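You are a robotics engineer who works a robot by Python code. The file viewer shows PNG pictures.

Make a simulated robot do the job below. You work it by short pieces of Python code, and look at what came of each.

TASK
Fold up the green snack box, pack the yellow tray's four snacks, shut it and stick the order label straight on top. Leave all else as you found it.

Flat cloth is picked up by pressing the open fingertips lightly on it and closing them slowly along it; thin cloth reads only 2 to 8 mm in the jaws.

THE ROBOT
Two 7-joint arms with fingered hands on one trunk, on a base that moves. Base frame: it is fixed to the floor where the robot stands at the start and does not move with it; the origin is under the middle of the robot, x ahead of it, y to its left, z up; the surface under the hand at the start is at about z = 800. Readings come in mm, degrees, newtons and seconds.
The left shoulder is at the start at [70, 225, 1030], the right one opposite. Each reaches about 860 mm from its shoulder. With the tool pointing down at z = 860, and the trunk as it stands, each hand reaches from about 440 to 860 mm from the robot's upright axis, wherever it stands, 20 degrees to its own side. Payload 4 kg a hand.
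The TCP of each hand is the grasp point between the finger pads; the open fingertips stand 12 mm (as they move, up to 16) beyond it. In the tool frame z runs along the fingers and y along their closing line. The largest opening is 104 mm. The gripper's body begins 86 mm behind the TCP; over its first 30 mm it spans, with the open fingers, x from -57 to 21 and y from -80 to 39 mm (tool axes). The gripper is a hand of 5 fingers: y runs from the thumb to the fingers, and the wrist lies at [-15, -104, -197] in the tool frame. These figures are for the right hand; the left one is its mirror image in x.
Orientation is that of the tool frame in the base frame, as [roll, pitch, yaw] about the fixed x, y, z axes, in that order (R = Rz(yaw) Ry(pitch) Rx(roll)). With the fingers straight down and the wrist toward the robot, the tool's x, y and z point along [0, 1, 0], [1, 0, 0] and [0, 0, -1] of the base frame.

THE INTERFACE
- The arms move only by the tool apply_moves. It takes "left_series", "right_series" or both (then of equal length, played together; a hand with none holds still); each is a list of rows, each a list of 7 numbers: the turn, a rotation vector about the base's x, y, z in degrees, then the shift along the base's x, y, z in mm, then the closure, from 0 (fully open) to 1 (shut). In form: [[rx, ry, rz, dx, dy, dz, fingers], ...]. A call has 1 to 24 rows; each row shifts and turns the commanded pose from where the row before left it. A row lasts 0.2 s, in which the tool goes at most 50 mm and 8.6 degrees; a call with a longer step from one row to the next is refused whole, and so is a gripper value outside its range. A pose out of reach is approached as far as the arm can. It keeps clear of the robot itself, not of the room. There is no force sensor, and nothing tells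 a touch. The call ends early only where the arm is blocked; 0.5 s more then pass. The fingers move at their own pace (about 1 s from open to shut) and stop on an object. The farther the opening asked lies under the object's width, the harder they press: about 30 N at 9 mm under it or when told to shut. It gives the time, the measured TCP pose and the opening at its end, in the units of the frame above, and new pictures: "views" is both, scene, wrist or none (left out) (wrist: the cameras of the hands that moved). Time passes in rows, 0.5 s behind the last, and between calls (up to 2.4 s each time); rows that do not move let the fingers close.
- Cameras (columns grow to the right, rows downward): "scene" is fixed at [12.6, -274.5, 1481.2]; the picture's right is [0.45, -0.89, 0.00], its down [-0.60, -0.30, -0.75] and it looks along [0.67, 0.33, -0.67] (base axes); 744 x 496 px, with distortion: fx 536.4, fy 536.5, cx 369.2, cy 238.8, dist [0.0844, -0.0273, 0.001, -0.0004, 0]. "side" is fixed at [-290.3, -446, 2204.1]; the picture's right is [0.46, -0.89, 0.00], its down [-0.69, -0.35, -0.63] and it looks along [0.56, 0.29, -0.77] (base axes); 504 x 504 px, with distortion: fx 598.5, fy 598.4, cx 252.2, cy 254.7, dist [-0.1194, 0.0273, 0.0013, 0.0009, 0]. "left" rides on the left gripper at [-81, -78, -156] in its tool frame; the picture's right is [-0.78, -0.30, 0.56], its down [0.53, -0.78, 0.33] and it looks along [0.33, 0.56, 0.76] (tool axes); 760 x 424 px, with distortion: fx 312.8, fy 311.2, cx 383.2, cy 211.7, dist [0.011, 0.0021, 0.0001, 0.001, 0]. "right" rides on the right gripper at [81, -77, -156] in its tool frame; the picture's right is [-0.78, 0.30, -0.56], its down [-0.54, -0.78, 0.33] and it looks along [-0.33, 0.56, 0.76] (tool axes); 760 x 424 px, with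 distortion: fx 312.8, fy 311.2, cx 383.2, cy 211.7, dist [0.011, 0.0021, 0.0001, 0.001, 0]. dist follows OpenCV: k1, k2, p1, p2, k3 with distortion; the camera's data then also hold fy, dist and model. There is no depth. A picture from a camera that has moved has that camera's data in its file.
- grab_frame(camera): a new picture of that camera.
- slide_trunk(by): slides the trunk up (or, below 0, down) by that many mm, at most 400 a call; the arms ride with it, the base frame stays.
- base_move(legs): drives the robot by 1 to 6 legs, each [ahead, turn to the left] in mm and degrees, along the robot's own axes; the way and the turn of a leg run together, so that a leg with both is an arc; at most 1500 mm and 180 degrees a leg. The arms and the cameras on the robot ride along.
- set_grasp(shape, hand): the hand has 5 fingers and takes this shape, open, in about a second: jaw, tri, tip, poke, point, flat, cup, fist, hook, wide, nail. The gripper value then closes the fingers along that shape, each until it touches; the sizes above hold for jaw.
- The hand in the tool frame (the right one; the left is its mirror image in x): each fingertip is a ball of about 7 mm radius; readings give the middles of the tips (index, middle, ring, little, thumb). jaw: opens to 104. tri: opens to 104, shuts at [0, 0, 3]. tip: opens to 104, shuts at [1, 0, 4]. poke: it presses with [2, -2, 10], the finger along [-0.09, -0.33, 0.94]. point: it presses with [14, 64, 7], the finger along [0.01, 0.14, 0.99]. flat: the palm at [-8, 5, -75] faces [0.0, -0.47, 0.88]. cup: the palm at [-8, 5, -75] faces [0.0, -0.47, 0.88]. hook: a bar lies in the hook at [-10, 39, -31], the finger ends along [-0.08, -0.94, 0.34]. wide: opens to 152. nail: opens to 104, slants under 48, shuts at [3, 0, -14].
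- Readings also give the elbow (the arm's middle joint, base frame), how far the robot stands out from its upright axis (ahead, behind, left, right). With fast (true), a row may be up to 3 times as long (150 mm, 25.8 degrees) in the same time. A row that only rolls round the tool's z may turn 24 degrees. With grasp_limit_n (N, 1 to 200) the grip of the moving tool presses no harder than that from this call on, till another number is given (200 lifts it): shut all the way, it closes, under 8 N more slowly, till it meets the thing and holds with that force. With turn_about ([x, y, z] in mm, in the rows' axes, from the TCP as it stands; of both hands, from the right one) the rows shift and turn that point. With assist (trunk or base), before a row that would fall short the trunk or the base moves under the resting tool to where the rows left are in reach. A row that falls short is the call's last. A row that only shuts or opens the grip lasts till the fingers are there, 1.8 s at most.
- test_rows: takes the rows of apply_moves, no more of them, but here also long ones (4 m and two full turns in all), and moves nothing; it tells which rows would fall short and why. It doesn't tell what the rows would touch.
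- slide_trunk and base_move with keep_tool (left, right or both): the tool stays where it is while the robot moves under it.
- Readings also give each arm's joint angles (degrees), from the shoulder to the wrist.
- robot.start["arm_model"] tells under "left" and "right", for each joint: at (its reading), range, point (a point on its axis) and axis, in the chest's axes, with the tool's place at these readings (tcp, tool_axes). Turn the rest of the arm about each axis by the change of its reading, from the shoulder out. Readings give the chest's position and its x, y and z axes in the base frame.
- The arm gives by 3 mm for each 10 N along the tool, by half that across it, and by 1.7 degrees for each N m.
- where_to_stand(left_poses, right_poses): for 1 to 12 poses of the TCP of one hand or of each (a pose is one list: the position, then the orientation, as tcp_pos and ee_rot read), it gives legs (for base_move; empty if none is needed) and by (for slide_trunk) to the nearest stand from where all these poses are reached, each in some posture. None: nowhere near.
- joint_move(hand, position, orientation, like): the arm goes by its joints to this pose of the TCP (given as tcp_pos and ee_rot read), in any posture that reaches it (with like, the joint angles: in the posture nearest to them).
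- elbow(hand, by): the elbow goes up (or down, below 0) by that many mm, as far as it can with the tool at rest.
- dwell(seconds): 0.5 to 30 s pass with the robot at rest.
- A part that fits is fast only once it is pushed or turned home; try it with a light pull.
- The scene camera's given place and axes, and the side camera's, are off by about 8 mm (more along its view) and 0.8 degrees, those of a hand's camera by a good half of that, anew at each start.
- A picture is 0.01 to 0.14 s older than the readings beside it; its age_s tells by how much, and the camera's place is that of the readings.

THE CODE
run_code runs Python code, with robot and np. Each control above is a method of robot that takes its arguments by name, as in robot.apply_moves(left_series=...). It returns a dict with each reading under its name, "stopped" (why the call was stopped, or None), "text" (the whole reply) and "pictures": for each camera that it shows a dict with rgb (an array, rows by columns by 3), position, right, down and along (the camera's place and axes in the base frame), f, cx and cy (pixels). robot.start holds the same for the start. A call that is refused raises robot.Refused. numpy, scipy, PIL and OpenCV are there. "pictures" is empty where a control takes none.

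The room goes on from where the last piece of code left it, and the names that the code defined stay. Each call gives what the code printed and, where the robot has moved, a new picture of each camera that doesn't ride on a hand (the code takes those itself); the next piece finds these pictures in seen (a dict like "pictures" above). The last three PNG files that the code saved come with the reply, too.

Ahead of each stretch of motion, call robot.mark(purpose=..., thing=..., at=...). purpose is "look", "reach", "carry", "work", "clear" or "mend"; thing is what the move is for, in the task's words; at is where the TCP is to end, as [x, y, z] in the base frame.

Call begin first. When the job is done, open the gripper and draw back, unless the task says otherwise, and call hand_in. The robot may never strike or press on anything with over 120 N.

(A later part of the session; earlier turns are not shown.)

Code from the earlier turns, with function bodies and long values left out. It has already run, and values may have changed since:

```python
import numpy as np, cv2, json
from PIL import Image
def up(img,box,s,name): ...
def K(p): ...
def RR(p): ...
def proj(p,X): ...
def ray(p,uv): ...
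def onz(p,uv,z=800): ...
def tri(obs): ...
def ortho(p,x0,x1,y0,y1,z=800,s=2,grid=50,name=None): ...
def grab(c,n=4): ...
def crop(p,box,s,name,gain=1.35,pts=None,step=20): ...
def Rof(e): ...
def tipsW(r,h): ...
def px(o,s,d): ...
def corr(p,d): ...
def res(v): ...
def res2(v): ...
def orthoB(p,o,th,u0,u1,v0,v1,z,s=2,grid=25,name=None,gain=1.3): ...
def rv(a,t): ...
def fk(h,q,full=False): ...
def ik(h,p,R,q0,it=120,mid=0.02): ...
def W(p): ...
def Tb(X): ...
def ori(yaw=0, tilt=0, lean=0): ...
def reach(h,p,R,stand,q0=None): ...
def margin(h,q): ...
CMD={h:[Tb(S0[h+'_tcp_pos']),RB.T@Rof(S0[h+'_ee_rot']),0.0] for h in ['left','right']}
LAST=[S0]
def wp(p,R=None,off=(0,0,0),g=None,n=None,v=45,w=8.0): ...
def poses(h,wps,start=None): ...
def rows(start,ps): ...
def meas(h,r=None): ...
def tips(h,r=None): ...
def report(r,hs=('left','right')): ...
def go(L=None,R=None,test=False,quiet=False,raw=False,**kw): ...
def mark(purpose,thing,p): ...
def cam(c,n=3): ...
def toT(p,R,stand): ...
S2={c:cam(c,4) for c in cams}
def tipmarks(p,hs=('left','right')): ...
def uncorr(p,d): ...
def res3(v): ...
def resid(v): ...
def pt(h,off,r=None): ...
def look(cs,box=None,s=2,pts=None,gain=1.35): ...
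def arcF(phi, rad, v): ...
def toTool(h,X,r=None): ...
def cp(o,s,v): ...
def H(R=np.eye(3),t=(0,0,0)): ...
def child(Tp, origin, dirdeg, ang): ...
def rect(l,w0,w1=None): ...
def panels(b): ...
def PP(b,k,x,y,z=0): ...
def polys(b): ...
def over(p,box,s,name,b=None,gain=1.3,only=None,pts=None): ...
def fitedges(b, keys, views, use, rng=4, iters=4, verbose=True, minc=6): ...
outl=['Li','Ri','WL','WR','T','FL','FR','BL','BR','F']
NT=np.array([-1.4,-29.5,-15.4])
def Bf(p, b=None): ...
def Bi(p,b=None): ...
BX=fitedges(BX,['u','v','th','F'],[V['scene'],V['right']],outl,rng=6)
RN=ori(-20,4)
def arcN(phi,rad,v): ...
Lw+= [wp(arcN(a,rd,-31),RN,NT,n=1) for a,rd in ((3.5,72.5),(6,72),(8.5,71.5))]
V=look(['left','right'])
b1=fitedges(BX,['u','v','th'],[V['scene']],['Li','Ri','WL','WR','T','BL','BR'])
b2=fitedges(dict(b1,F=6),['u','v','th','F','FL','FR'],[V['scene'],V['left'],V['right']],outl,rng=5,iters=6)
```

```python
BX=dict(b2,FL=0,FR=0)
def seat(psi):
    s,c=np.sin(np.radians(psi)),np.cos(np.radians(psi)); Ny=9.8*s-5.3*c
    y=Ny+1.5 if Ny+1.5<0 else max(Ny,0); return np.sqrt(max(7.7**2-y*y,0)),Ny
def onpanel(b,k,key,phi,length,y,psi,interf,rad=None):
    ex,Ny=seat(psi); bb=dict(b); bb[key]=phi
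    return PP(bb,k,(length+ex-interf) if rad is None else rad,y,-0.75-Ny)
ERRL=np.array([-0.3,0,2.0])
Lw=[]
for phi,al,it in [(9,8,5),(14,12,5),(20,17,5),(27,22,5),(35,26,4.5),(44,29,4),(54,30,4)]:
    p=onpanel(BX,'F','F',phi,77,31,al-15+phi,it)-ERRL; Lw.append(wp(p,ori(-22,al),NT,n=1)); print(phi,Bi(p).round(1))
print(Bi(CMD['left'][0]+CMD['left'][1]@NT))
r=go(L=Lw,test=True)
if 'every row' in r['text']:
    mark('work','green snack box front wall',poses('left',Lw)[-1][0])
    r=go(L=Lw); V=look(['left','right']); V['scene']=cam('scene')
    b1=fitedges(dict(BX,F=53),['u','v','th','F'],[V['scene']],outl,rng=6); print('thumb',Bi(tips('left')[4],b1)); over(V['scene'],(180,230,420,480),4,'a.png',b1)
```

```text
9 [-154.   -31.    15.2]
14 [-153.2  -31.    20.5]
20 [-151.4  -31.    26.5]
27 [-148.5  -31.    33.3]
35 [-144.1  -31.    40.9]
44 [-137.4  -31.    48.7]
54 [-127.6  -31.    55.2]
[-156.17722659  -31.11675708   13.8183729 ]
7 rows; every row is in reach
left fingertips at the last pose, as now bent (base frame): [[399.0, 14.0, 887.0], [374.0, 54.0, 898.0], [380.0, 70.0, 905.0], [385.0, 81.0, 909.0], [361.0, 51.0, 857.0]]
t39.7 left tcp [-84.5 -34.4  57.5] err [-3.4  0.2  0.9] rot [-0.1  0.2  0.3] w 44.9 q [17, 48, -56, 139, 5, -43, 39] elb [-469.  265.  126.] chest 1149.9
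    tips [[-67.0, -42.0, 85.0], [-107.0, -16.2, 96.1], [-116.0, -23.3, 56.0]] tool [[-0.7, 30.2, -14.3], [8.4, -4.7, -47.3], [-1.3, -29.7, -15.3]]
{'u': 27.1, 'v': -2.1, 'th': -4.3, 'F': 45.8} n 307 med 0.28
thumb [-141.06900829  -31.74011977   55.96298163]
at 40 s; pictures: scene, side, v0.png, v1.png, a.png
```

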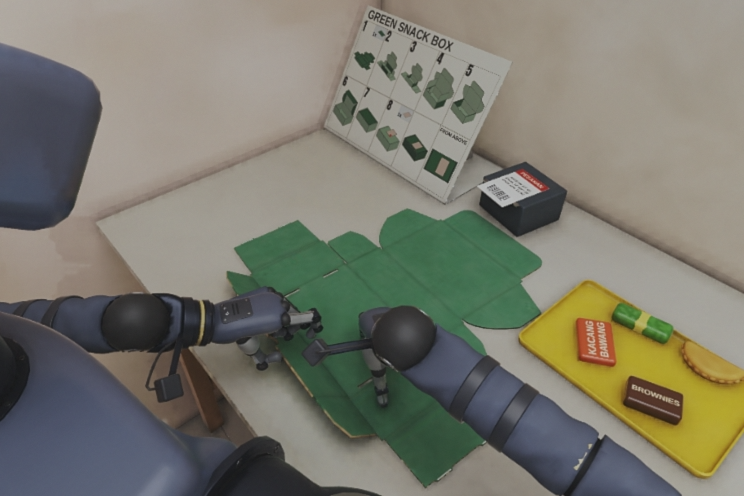

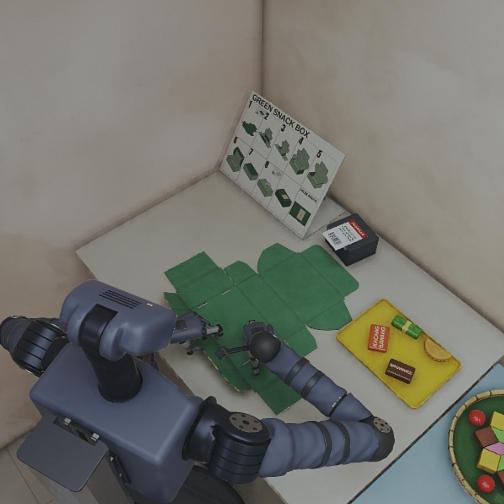

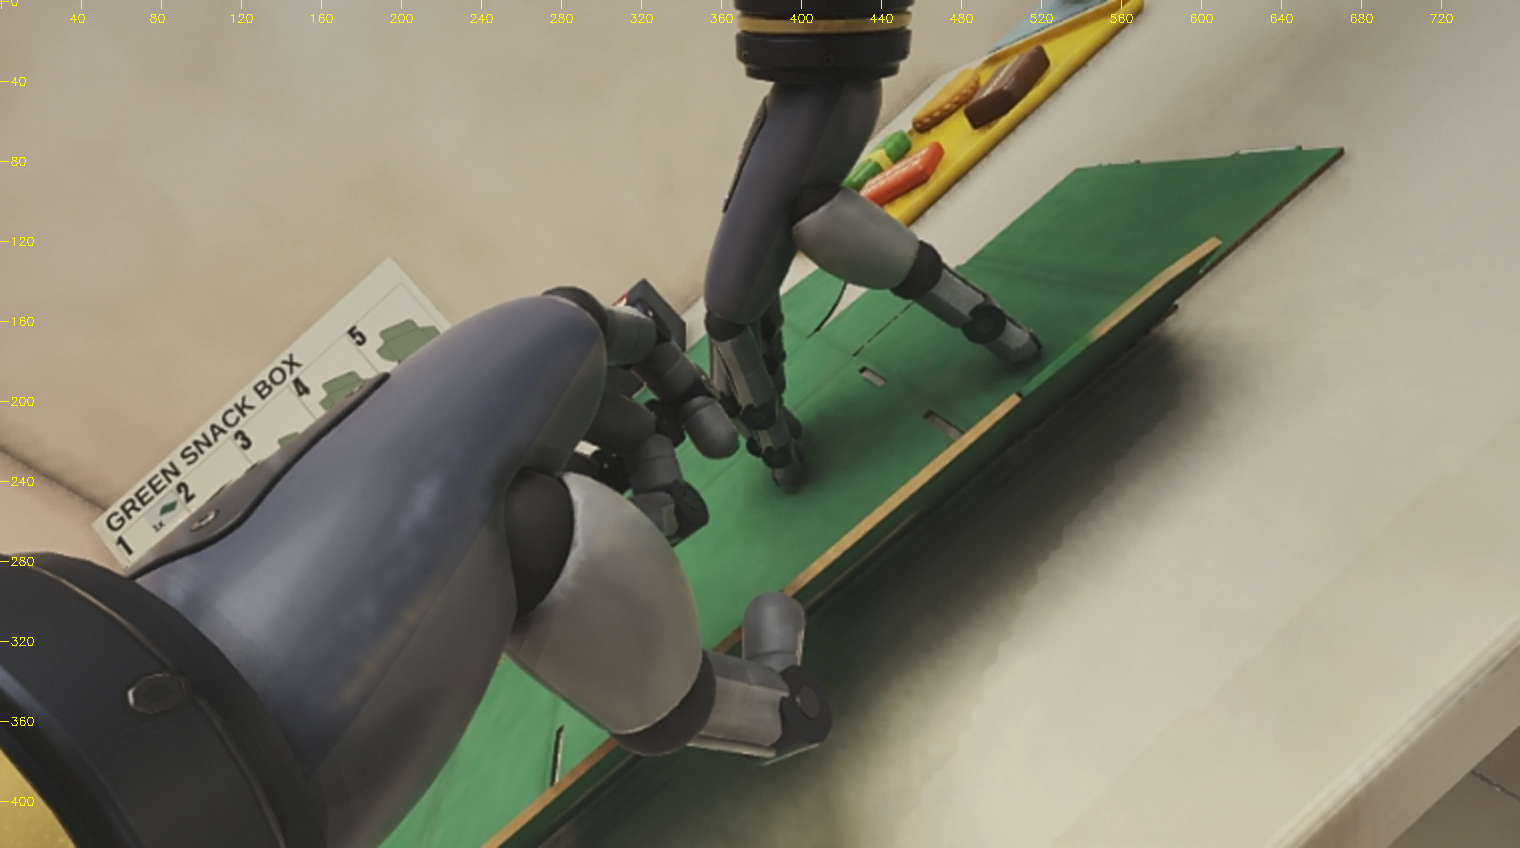

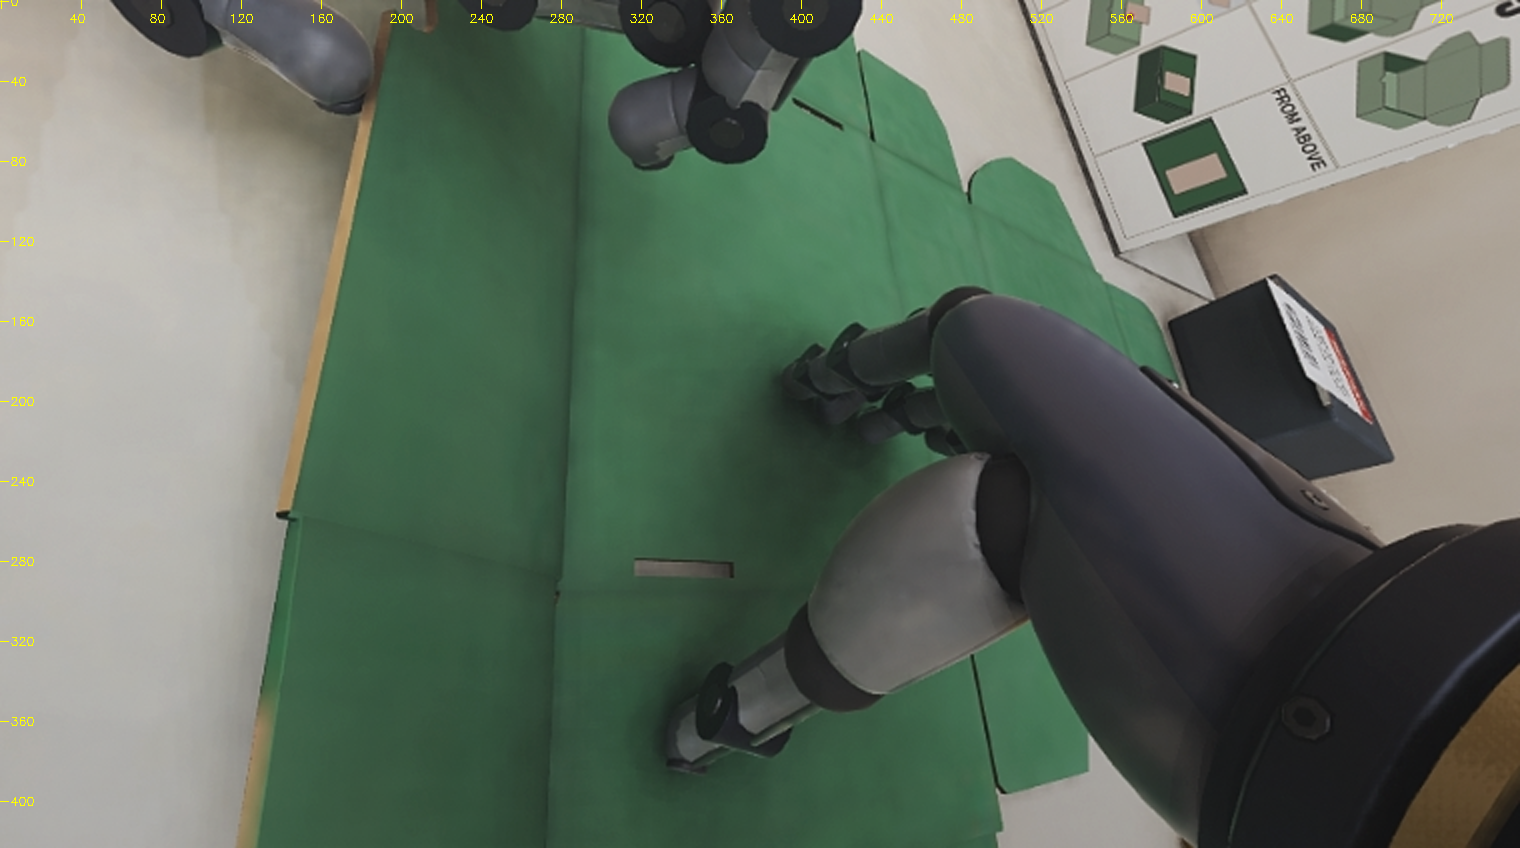

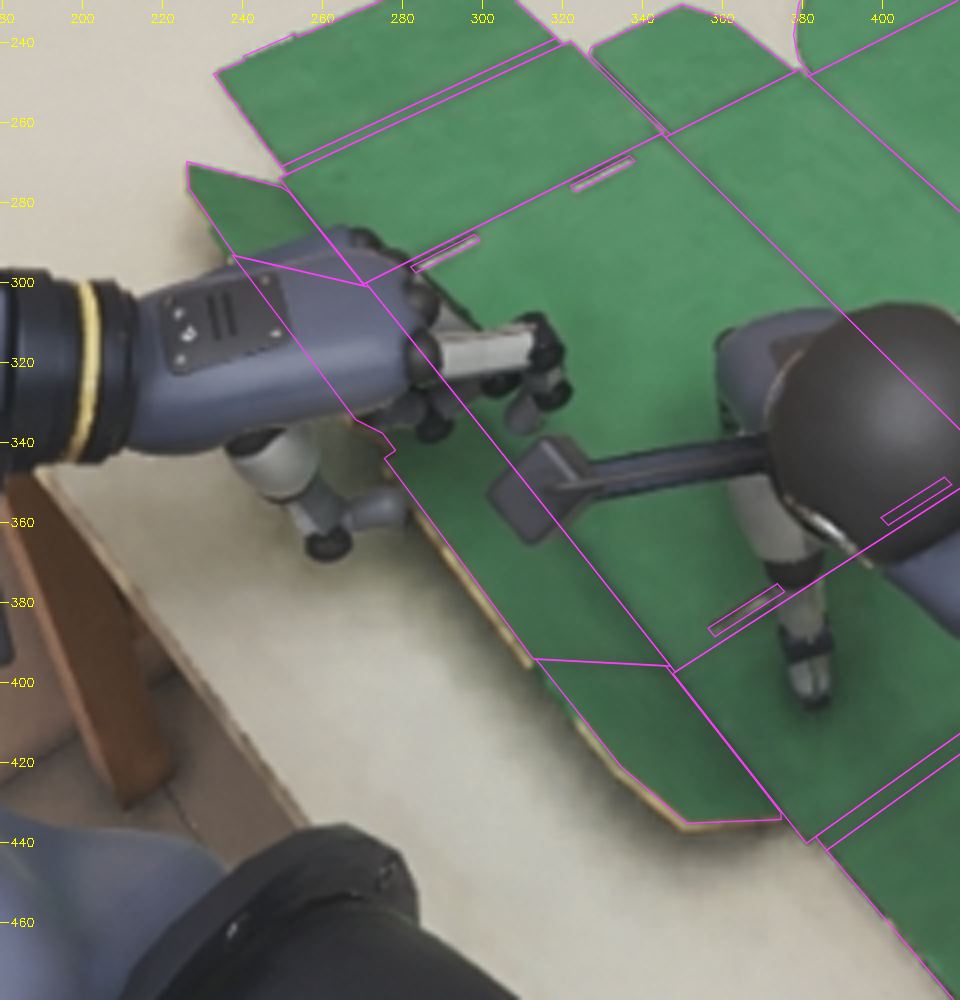

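```python
report(LAST[0]); print(LAST[0]['right_fingertips'])
V2={c:cam(c) for c in ['scene','right','left']}
BX=fitedges(b1,['u','v','th','F'],[V2['scene'],V2['right']],outl,rng=4)
print(Bi(tips('right')).round(1)); print(Bi(tips('left')).round(1))
print('wing tip',PP(BX,'WR',68.5,118),PP(BX,'WR',68.5,65),'tuck',PP(BX,'T',71,82),PP(BX,'T',71,-50))
over(V2['right'],(0,0,760,424),2,'a.png',BX,gain=1.3);
```

```text
t39.7 left tcp [-84.5 -34.4  57.5] err [-3.4  0.2  0.9] rot [-0.1  0.2  0.3] w 44.9 q [17, 48, -56, 139, 5, -43, 39] elb [-469.  265.  126.] chest 1149.9
    tips [[-67.0, -42.0, 85.0], [-107.0, -16.2, 96.1], [-116.0, -23.3, 56.0]] tool [[-0.7, 30.2, -14.3], [8.4, -4.7, -47.3], [-1.3, -29.7, -15.3]]
t39.7 right tcp [   2.1 -102.5   12.1] err [2.1 2.5 7.1] rot [ 1.1 -1.  -0.3] w 98.2 q [50, 44, -74, 125, -146, 66, -136] elb [  -7. -513.  190.] chest 1149.9
    tips [[25.9, -49.5, 10.0], [41.2, -56.9, 9.6], [-28.0, -154.2, 9.4]] tool [[6.2, 57.8, 3.1], [-10.7, 59.1, 3.6], [-0.1, -59.8, 1.7]]
[[6.2, 57.8, 3.1], [-10.7, 59.1, 3.6], [-28.1, 59.0, -0.9], [-42.7, 57.1, -19.0], [-0.1, -59.8, 1.7]]
{'u': 27.7, 'v': -2.3, 'th': -4.3, 'F': 45.3} n 433 med 0.49
[[   1.7  -47.2   10. ]
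 [  17.4  -53.5    9.6]
 [  33.   -61.3   14.2]
 [  45.   -69.6   32.3]
 [ -44.3 -155.6    9.4]]
[[ -91.5  -46.7   85. ]
 [-133.4  -23.9   96.1]
 [-134.2   -6.2  102. ]
 [-134.6    6.   107.9]
 [-141.8  -31.6   56. ]]
wing tip [ 287.38102701 -198.58689759    0.75      ] [ 234.52737516 -194.65097513    0.75      ] tuck [408.79490005  51.58738452   0.75      ] [398.99222524 -80.04812576   0.75      ]
at 40 s; pictures: a.png
```

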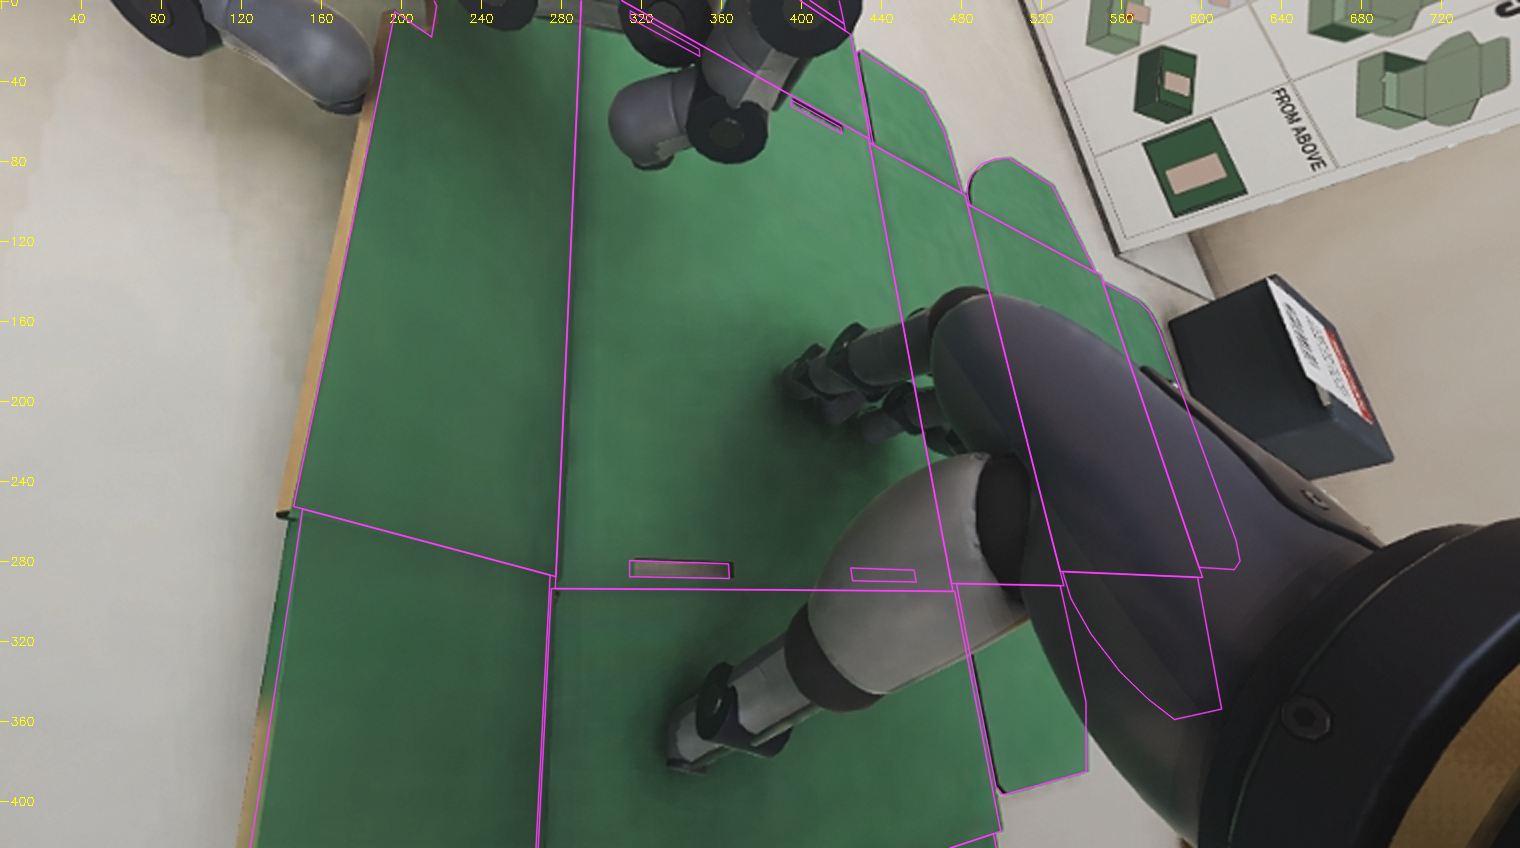

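```python
def face(b,k,key,phi,rad,y,off=11.5):
    bb=dict(b); bb[key]=phi; return PP(bb,k,rad,y,-off)
ERRL=np.array([-1.5,0,1.5])
Lw=[wp(face(BX,'F','F',42,77,31)-ERRL,ori(-22,30),NT,n=1),wp(face(BX,'F','F',44,66,28)-ERRL,ori(-22,28),NT,n=1)]
for phi,al,y in [(55,24,20),(68,19,8),(82,14,-6),(95,10,-20),(107,6,-30),(116,4,-35),(120,3,-36)]:
    Lw.append(wp(face(BX,'F','F',phi,64,y)-ERRL,ori(-22,al),NT,n=1))
r=go(L=Lw,test=True)
assert 'every row' in r['text']
mark('work','green snack box front wall',poses('left',Lw)[-1][0])
r=go(L=Lw); report(r,['right'])
V={c:cam(c) for c in ['scene','right','left']}
b1=fitedges(dict(BX,F=118),['u','v','th','F'],[V['scene']],outl,rng=6); over(V['scene'],(180,230,420,480),4,'a.png',b1); over(V['right'],(0,0,760,424),2,'b.png',b1)
print(Bi(tips('left')[4],b1))
```

```text
9 rows; every row is in reach
left fingertips at the last pose, as now bent (base frame): [[510.0, 30.0, 865.0], [492.0, 62.0, 896.0], [501.0, 76.0, 905.0], [508.0, 84.0, 911.0], [468.0, 72.0, 863.0]]
t41.8 left tcp [ 2.2 26.4 48.6] err [-3.5 -1.3  2. ] rot [-0.1 -0.3 -0. ] w 44.9 q [50, 38, -63, 116, 47, -65, 23] elb [-331.  282.  180.] chest 1149.4
    tips [[29.1, 14.7, 64.6], [-1.5, 37.0, 95.6], [-26.6, 36.6, 62.2]] tool [[-0.7, 30.2, -14.3], [8.4, -4.7, -47.3], [-1.3, -29.7, -15.3]]
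t41.8 right tcp [   0.3 -102.    12. ] err [0.3 3.  7. ] rot [ 1.2 -0.8  0.3] w 98.5 q [50, 44, -74, 125, -146, 66, -137] elb [  -5. -512.  191.] chest 1149.4
    tips [[23.6, -48.7, 9.8], [38.9, -55.9, 9.3], [-28.5, -153.5, 9.0]] tool [[6.2, 57.8, 3.1], [-10.7, 59.1, 3.6], [-0.5, -59.1, 2.1]]
{'u': 41.2, 'v': 0.3, 'th': -5.5, 'F': 106.7} n 328 med 0.49
[-70.9832279   29.69418704  62.16497819]
at 42 s; pictures: scene, side, a.png, b.png
```

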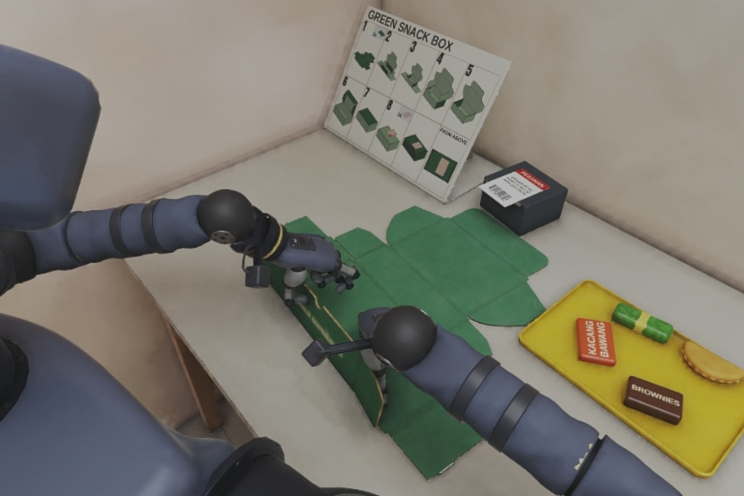

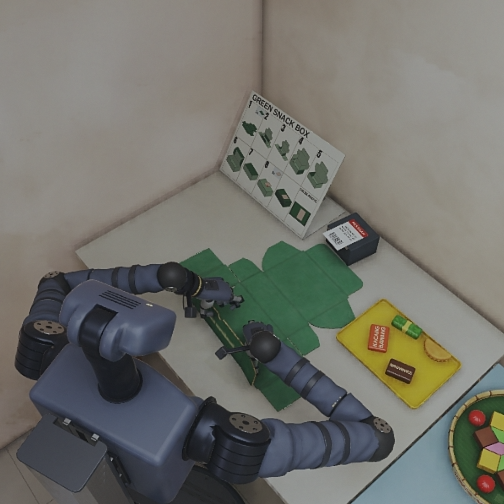

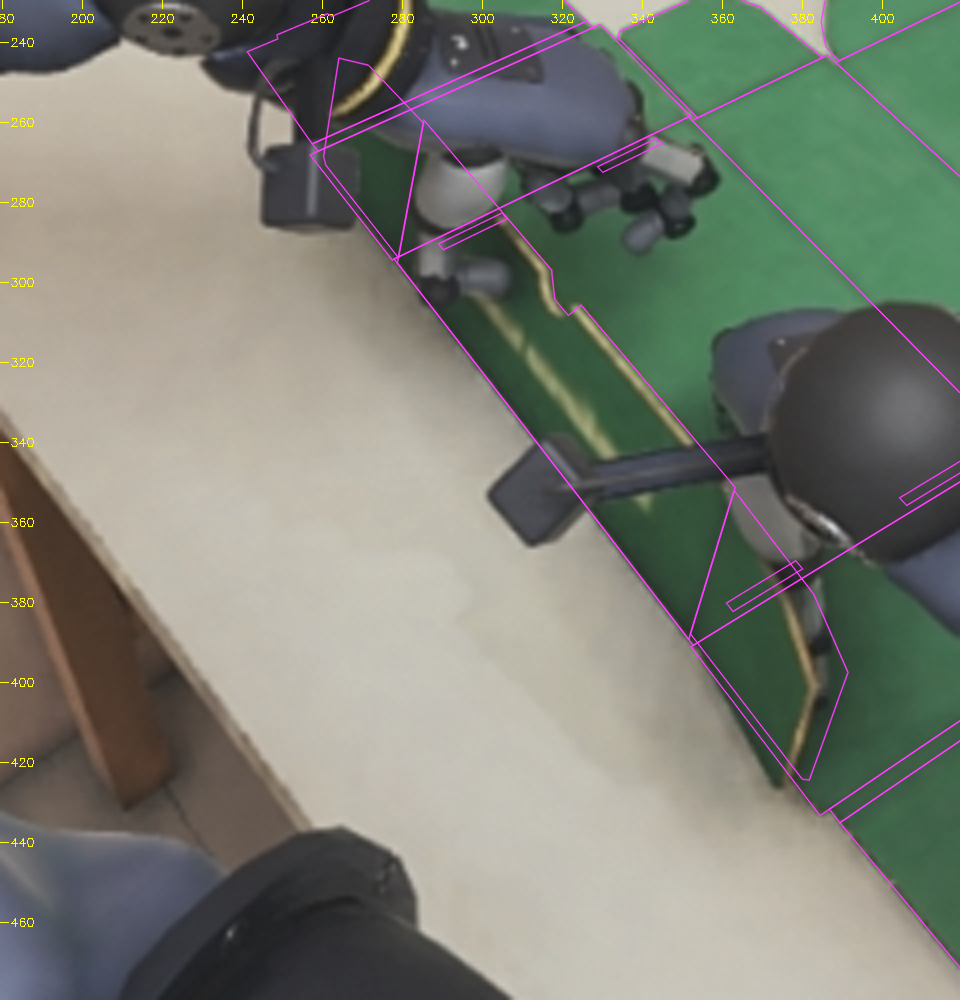

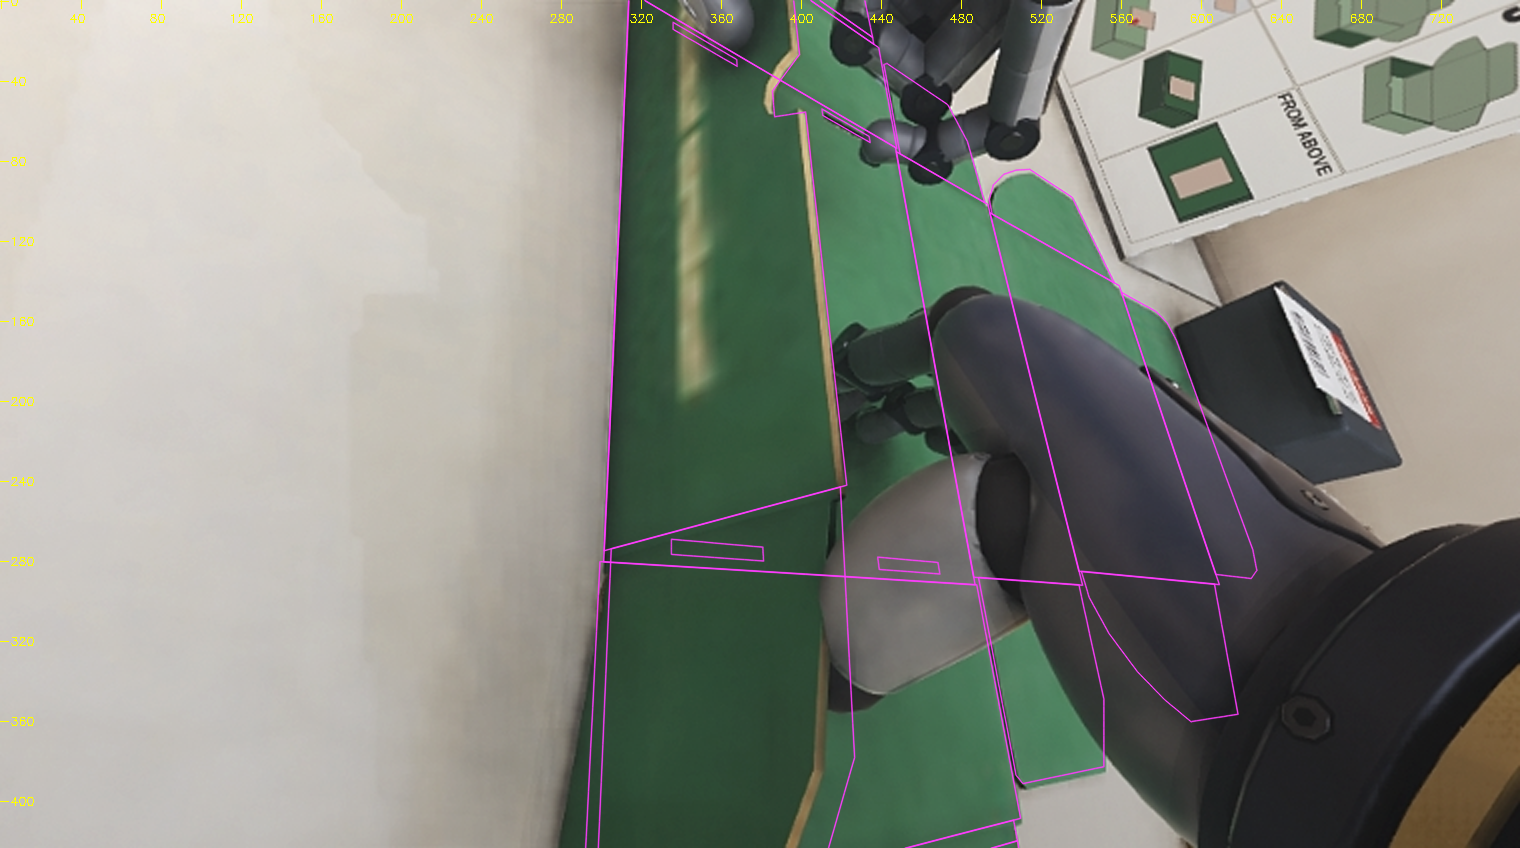

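```python
V={c:cam(c) for c in ['scene','right']}
BX=fitedges(dict(b1,FR=-10),['u','v','th','F','FR'],[V['scene'],V['right']],outl,rng=5)
Lw=[wp(Bf([-100,34,66]),ori(-22,6),NT,n=1),wp(Bf([-135,38,66]),ori(-22,12),NT,n=2)]
mark('clear','green snack box front wall',poses('left',Lw)[-1][0])
r=go(L=Lw)
V={c:cam(c) for c in ['scene','right','left']}
over(V['scene'],(180,200,560,490),3,'a.png',None); over(V['right'],(0,0,760,424),2,'b.png',None); over(V['left'],(0,0,760,424),2,'c.png',None)
print(Bi(tips('left')))
```

```text
{'u': 41.3, 'v': -1.4, 'th': -5.4, 'F': 105.6, 'FR': -9.6} n 494 med 0.49
t43.0 left tcp [-60.6  38.5  58.8] err [-1.4 -0.1  1.7] rot [ 0.3 -0.1  0.2] w 44.9 q [40, 53, -59, 132, 40, -54, 28] elb [-418.  307.  192.] chest 1149.5
    tips [[-36.3, 27.8, 79.1], [-71.0, 51.4, 104.1], [-91.1, 49.2, 67.6]] tool [[-0.7, 30.2, -14.3], [8.4, -4.7, -47.3], [-1.3, -29.7, -15.3]]
[[ -79.99573405   21.69992779   79.06250077]
 [-116.79932795   41.86940259  104.13255785]
 [-116.01583995   58.90039793  111.74119401]
 [-114.66750929   70.45323476  118.64220594]
 [-136.55921187   37.76795023   67.58375382]]
at 43 s; pictures: scene, side, a.png, b.png, c.png
```

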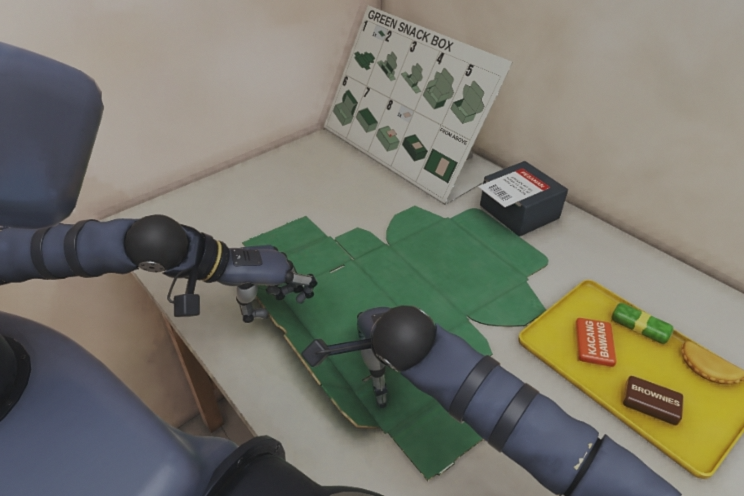

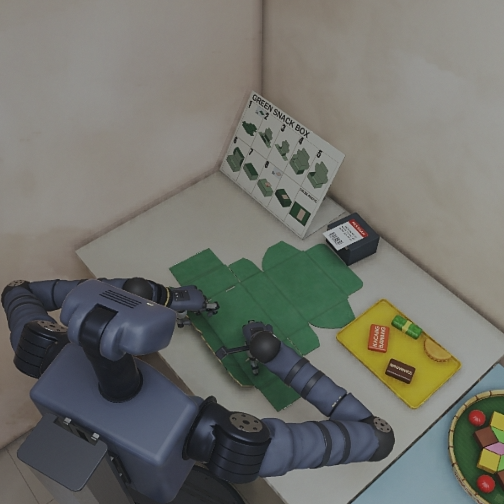

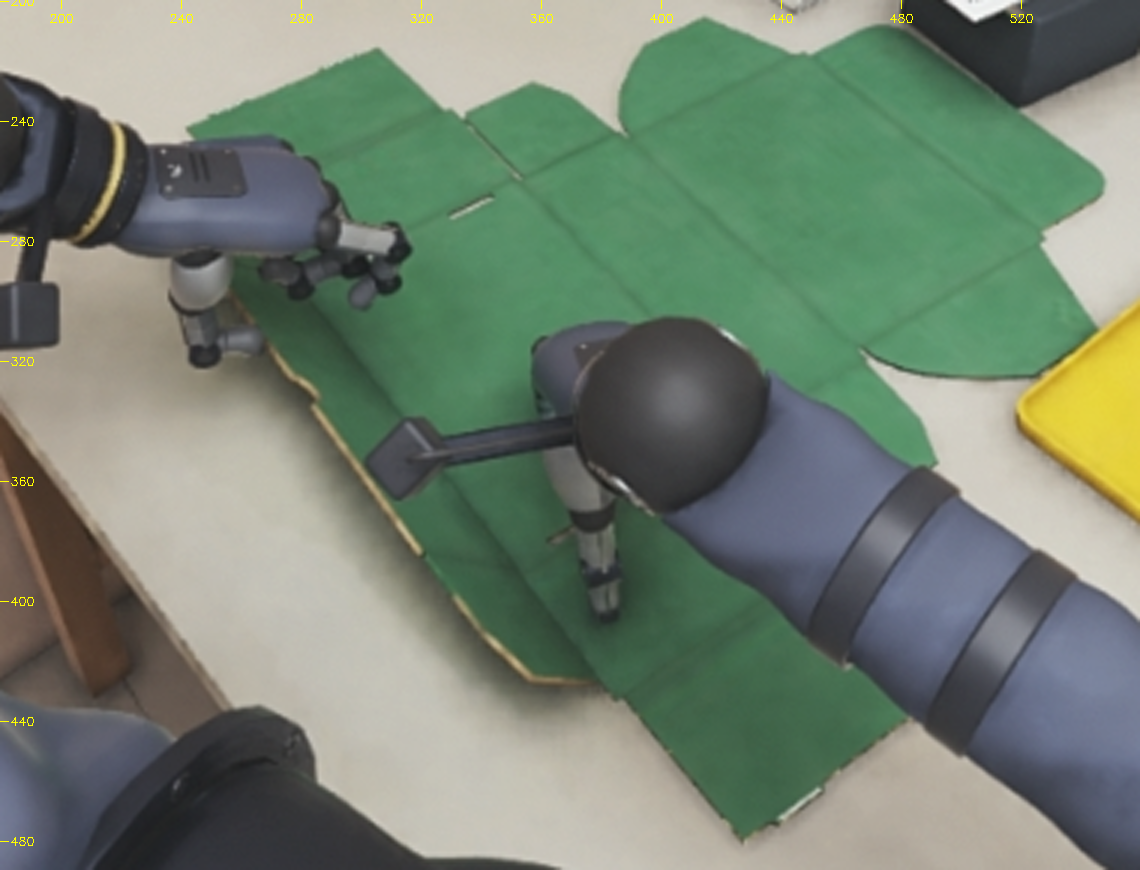

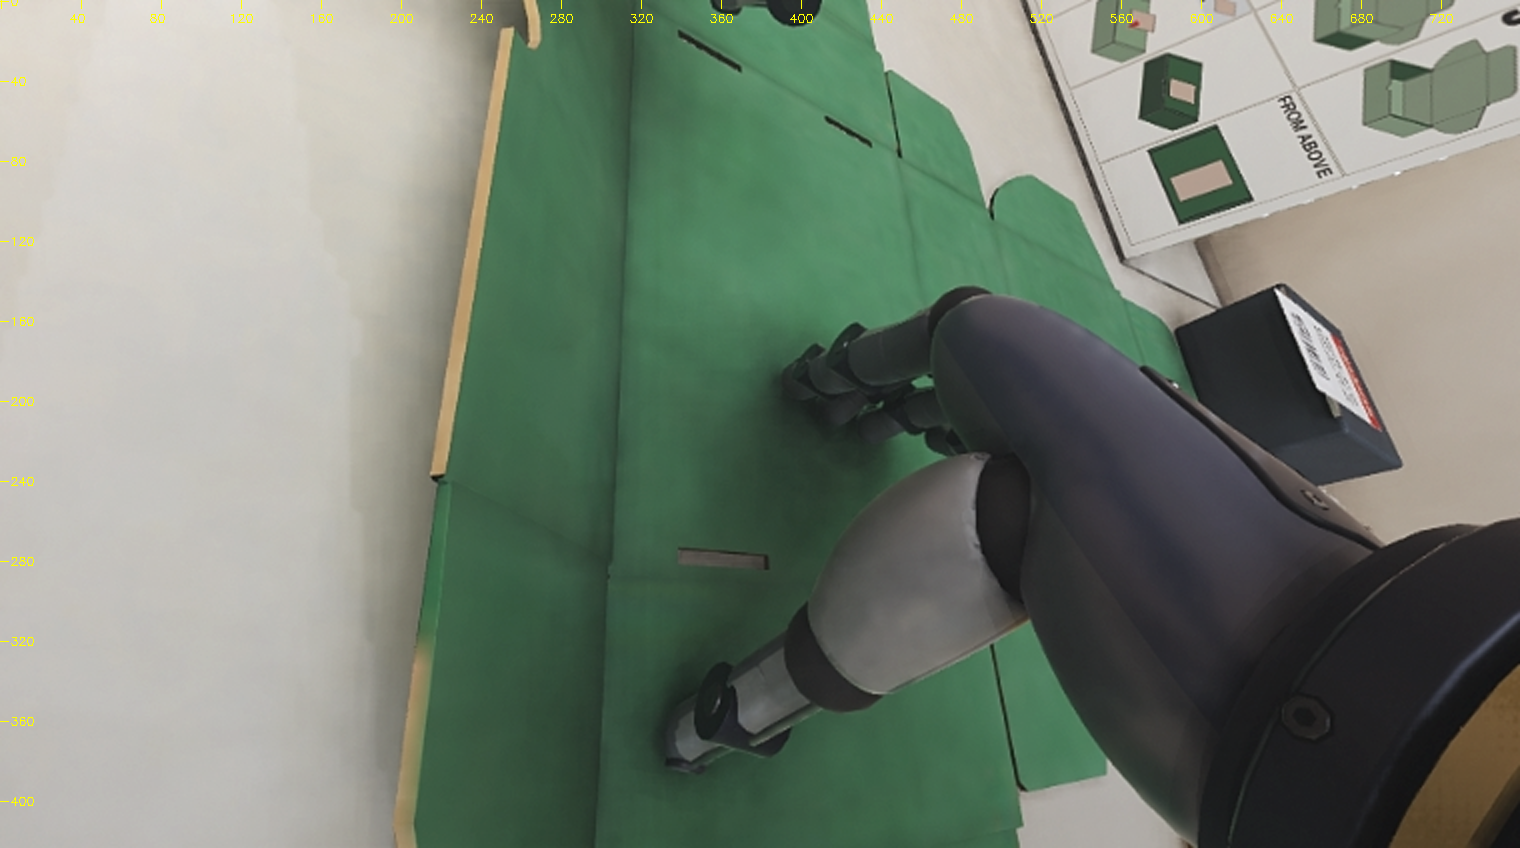

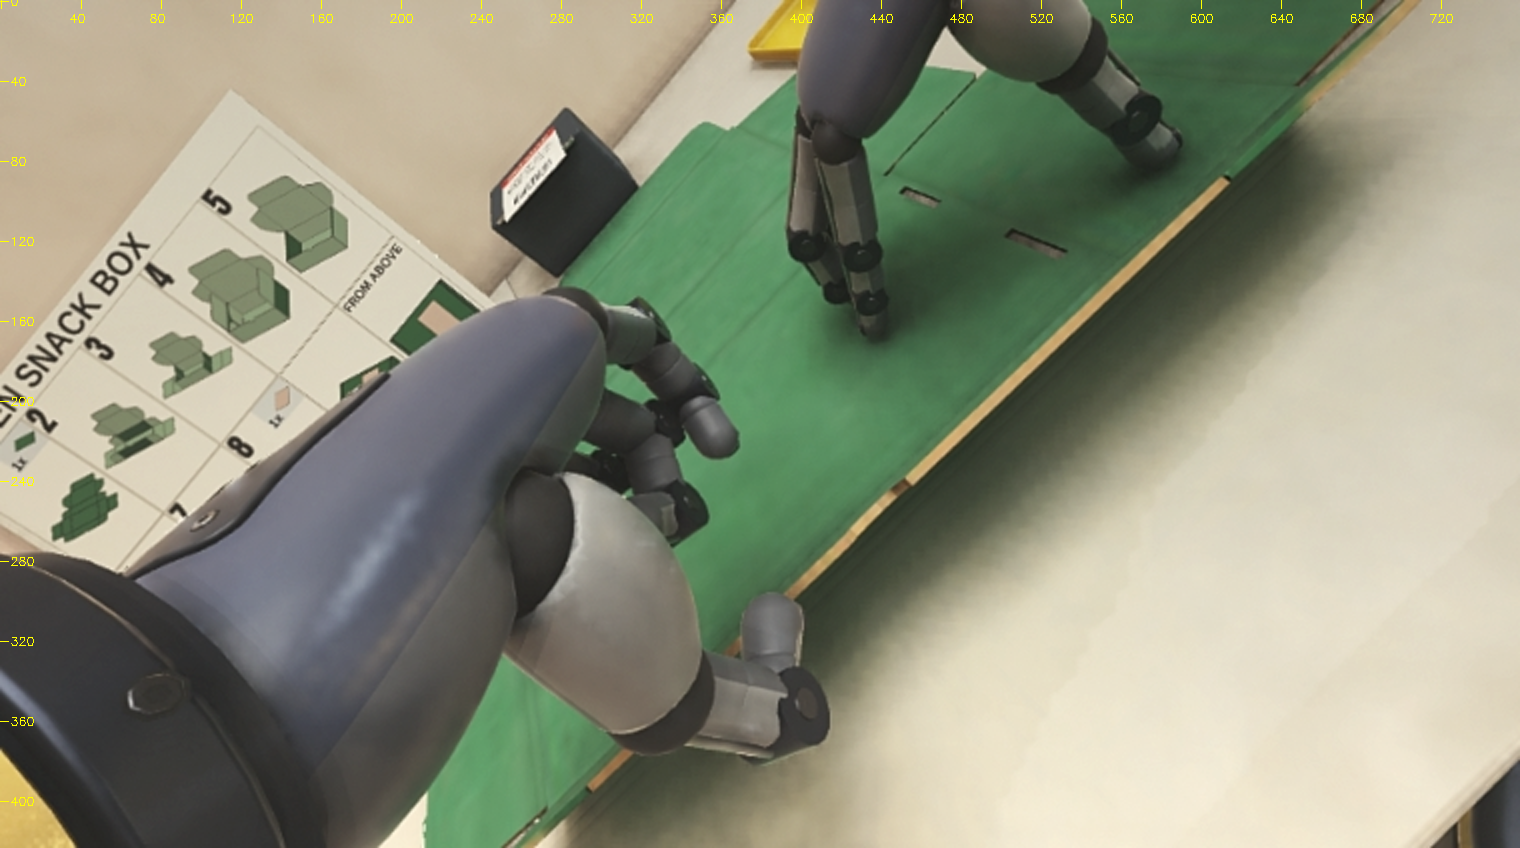

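```python
BX=fitedges(dict(BX,F=54,FR=0),['u','v','th','F','FR'],[V['scene'],V['right']],outl,rng=6,iters=6)
def inpanel(b,k,p): 
    T=panels(b)[0][k]; return (np.array(p)-T[:3,3])@T[:3,:3]
print(inpanel(BX,'F',tips('left')[4]))
a=crop(S2['scene'],(470,150,610,360),5,None); b=crop(V['scene'],(470,150,610,360),5,None); Image.fromarray(np.hstack([a,b])).save('a.png')
over(V['scene'],(220,280,320,360),12,'b.png',BX,gain=1.6)
over(V['left'],(340,260,460,380),9,'c.png',None,gain=1.6);
```

```text
{'u': 40.9, 'v': -1.0, 'th': -5.5, 'F': 50.9, 'FR': 0.5} n 446 med 0.49
[ 89.1378414  -37.34660217  -3.72152005]
at 43 s; pictures: a.png, b.png, c.png
```

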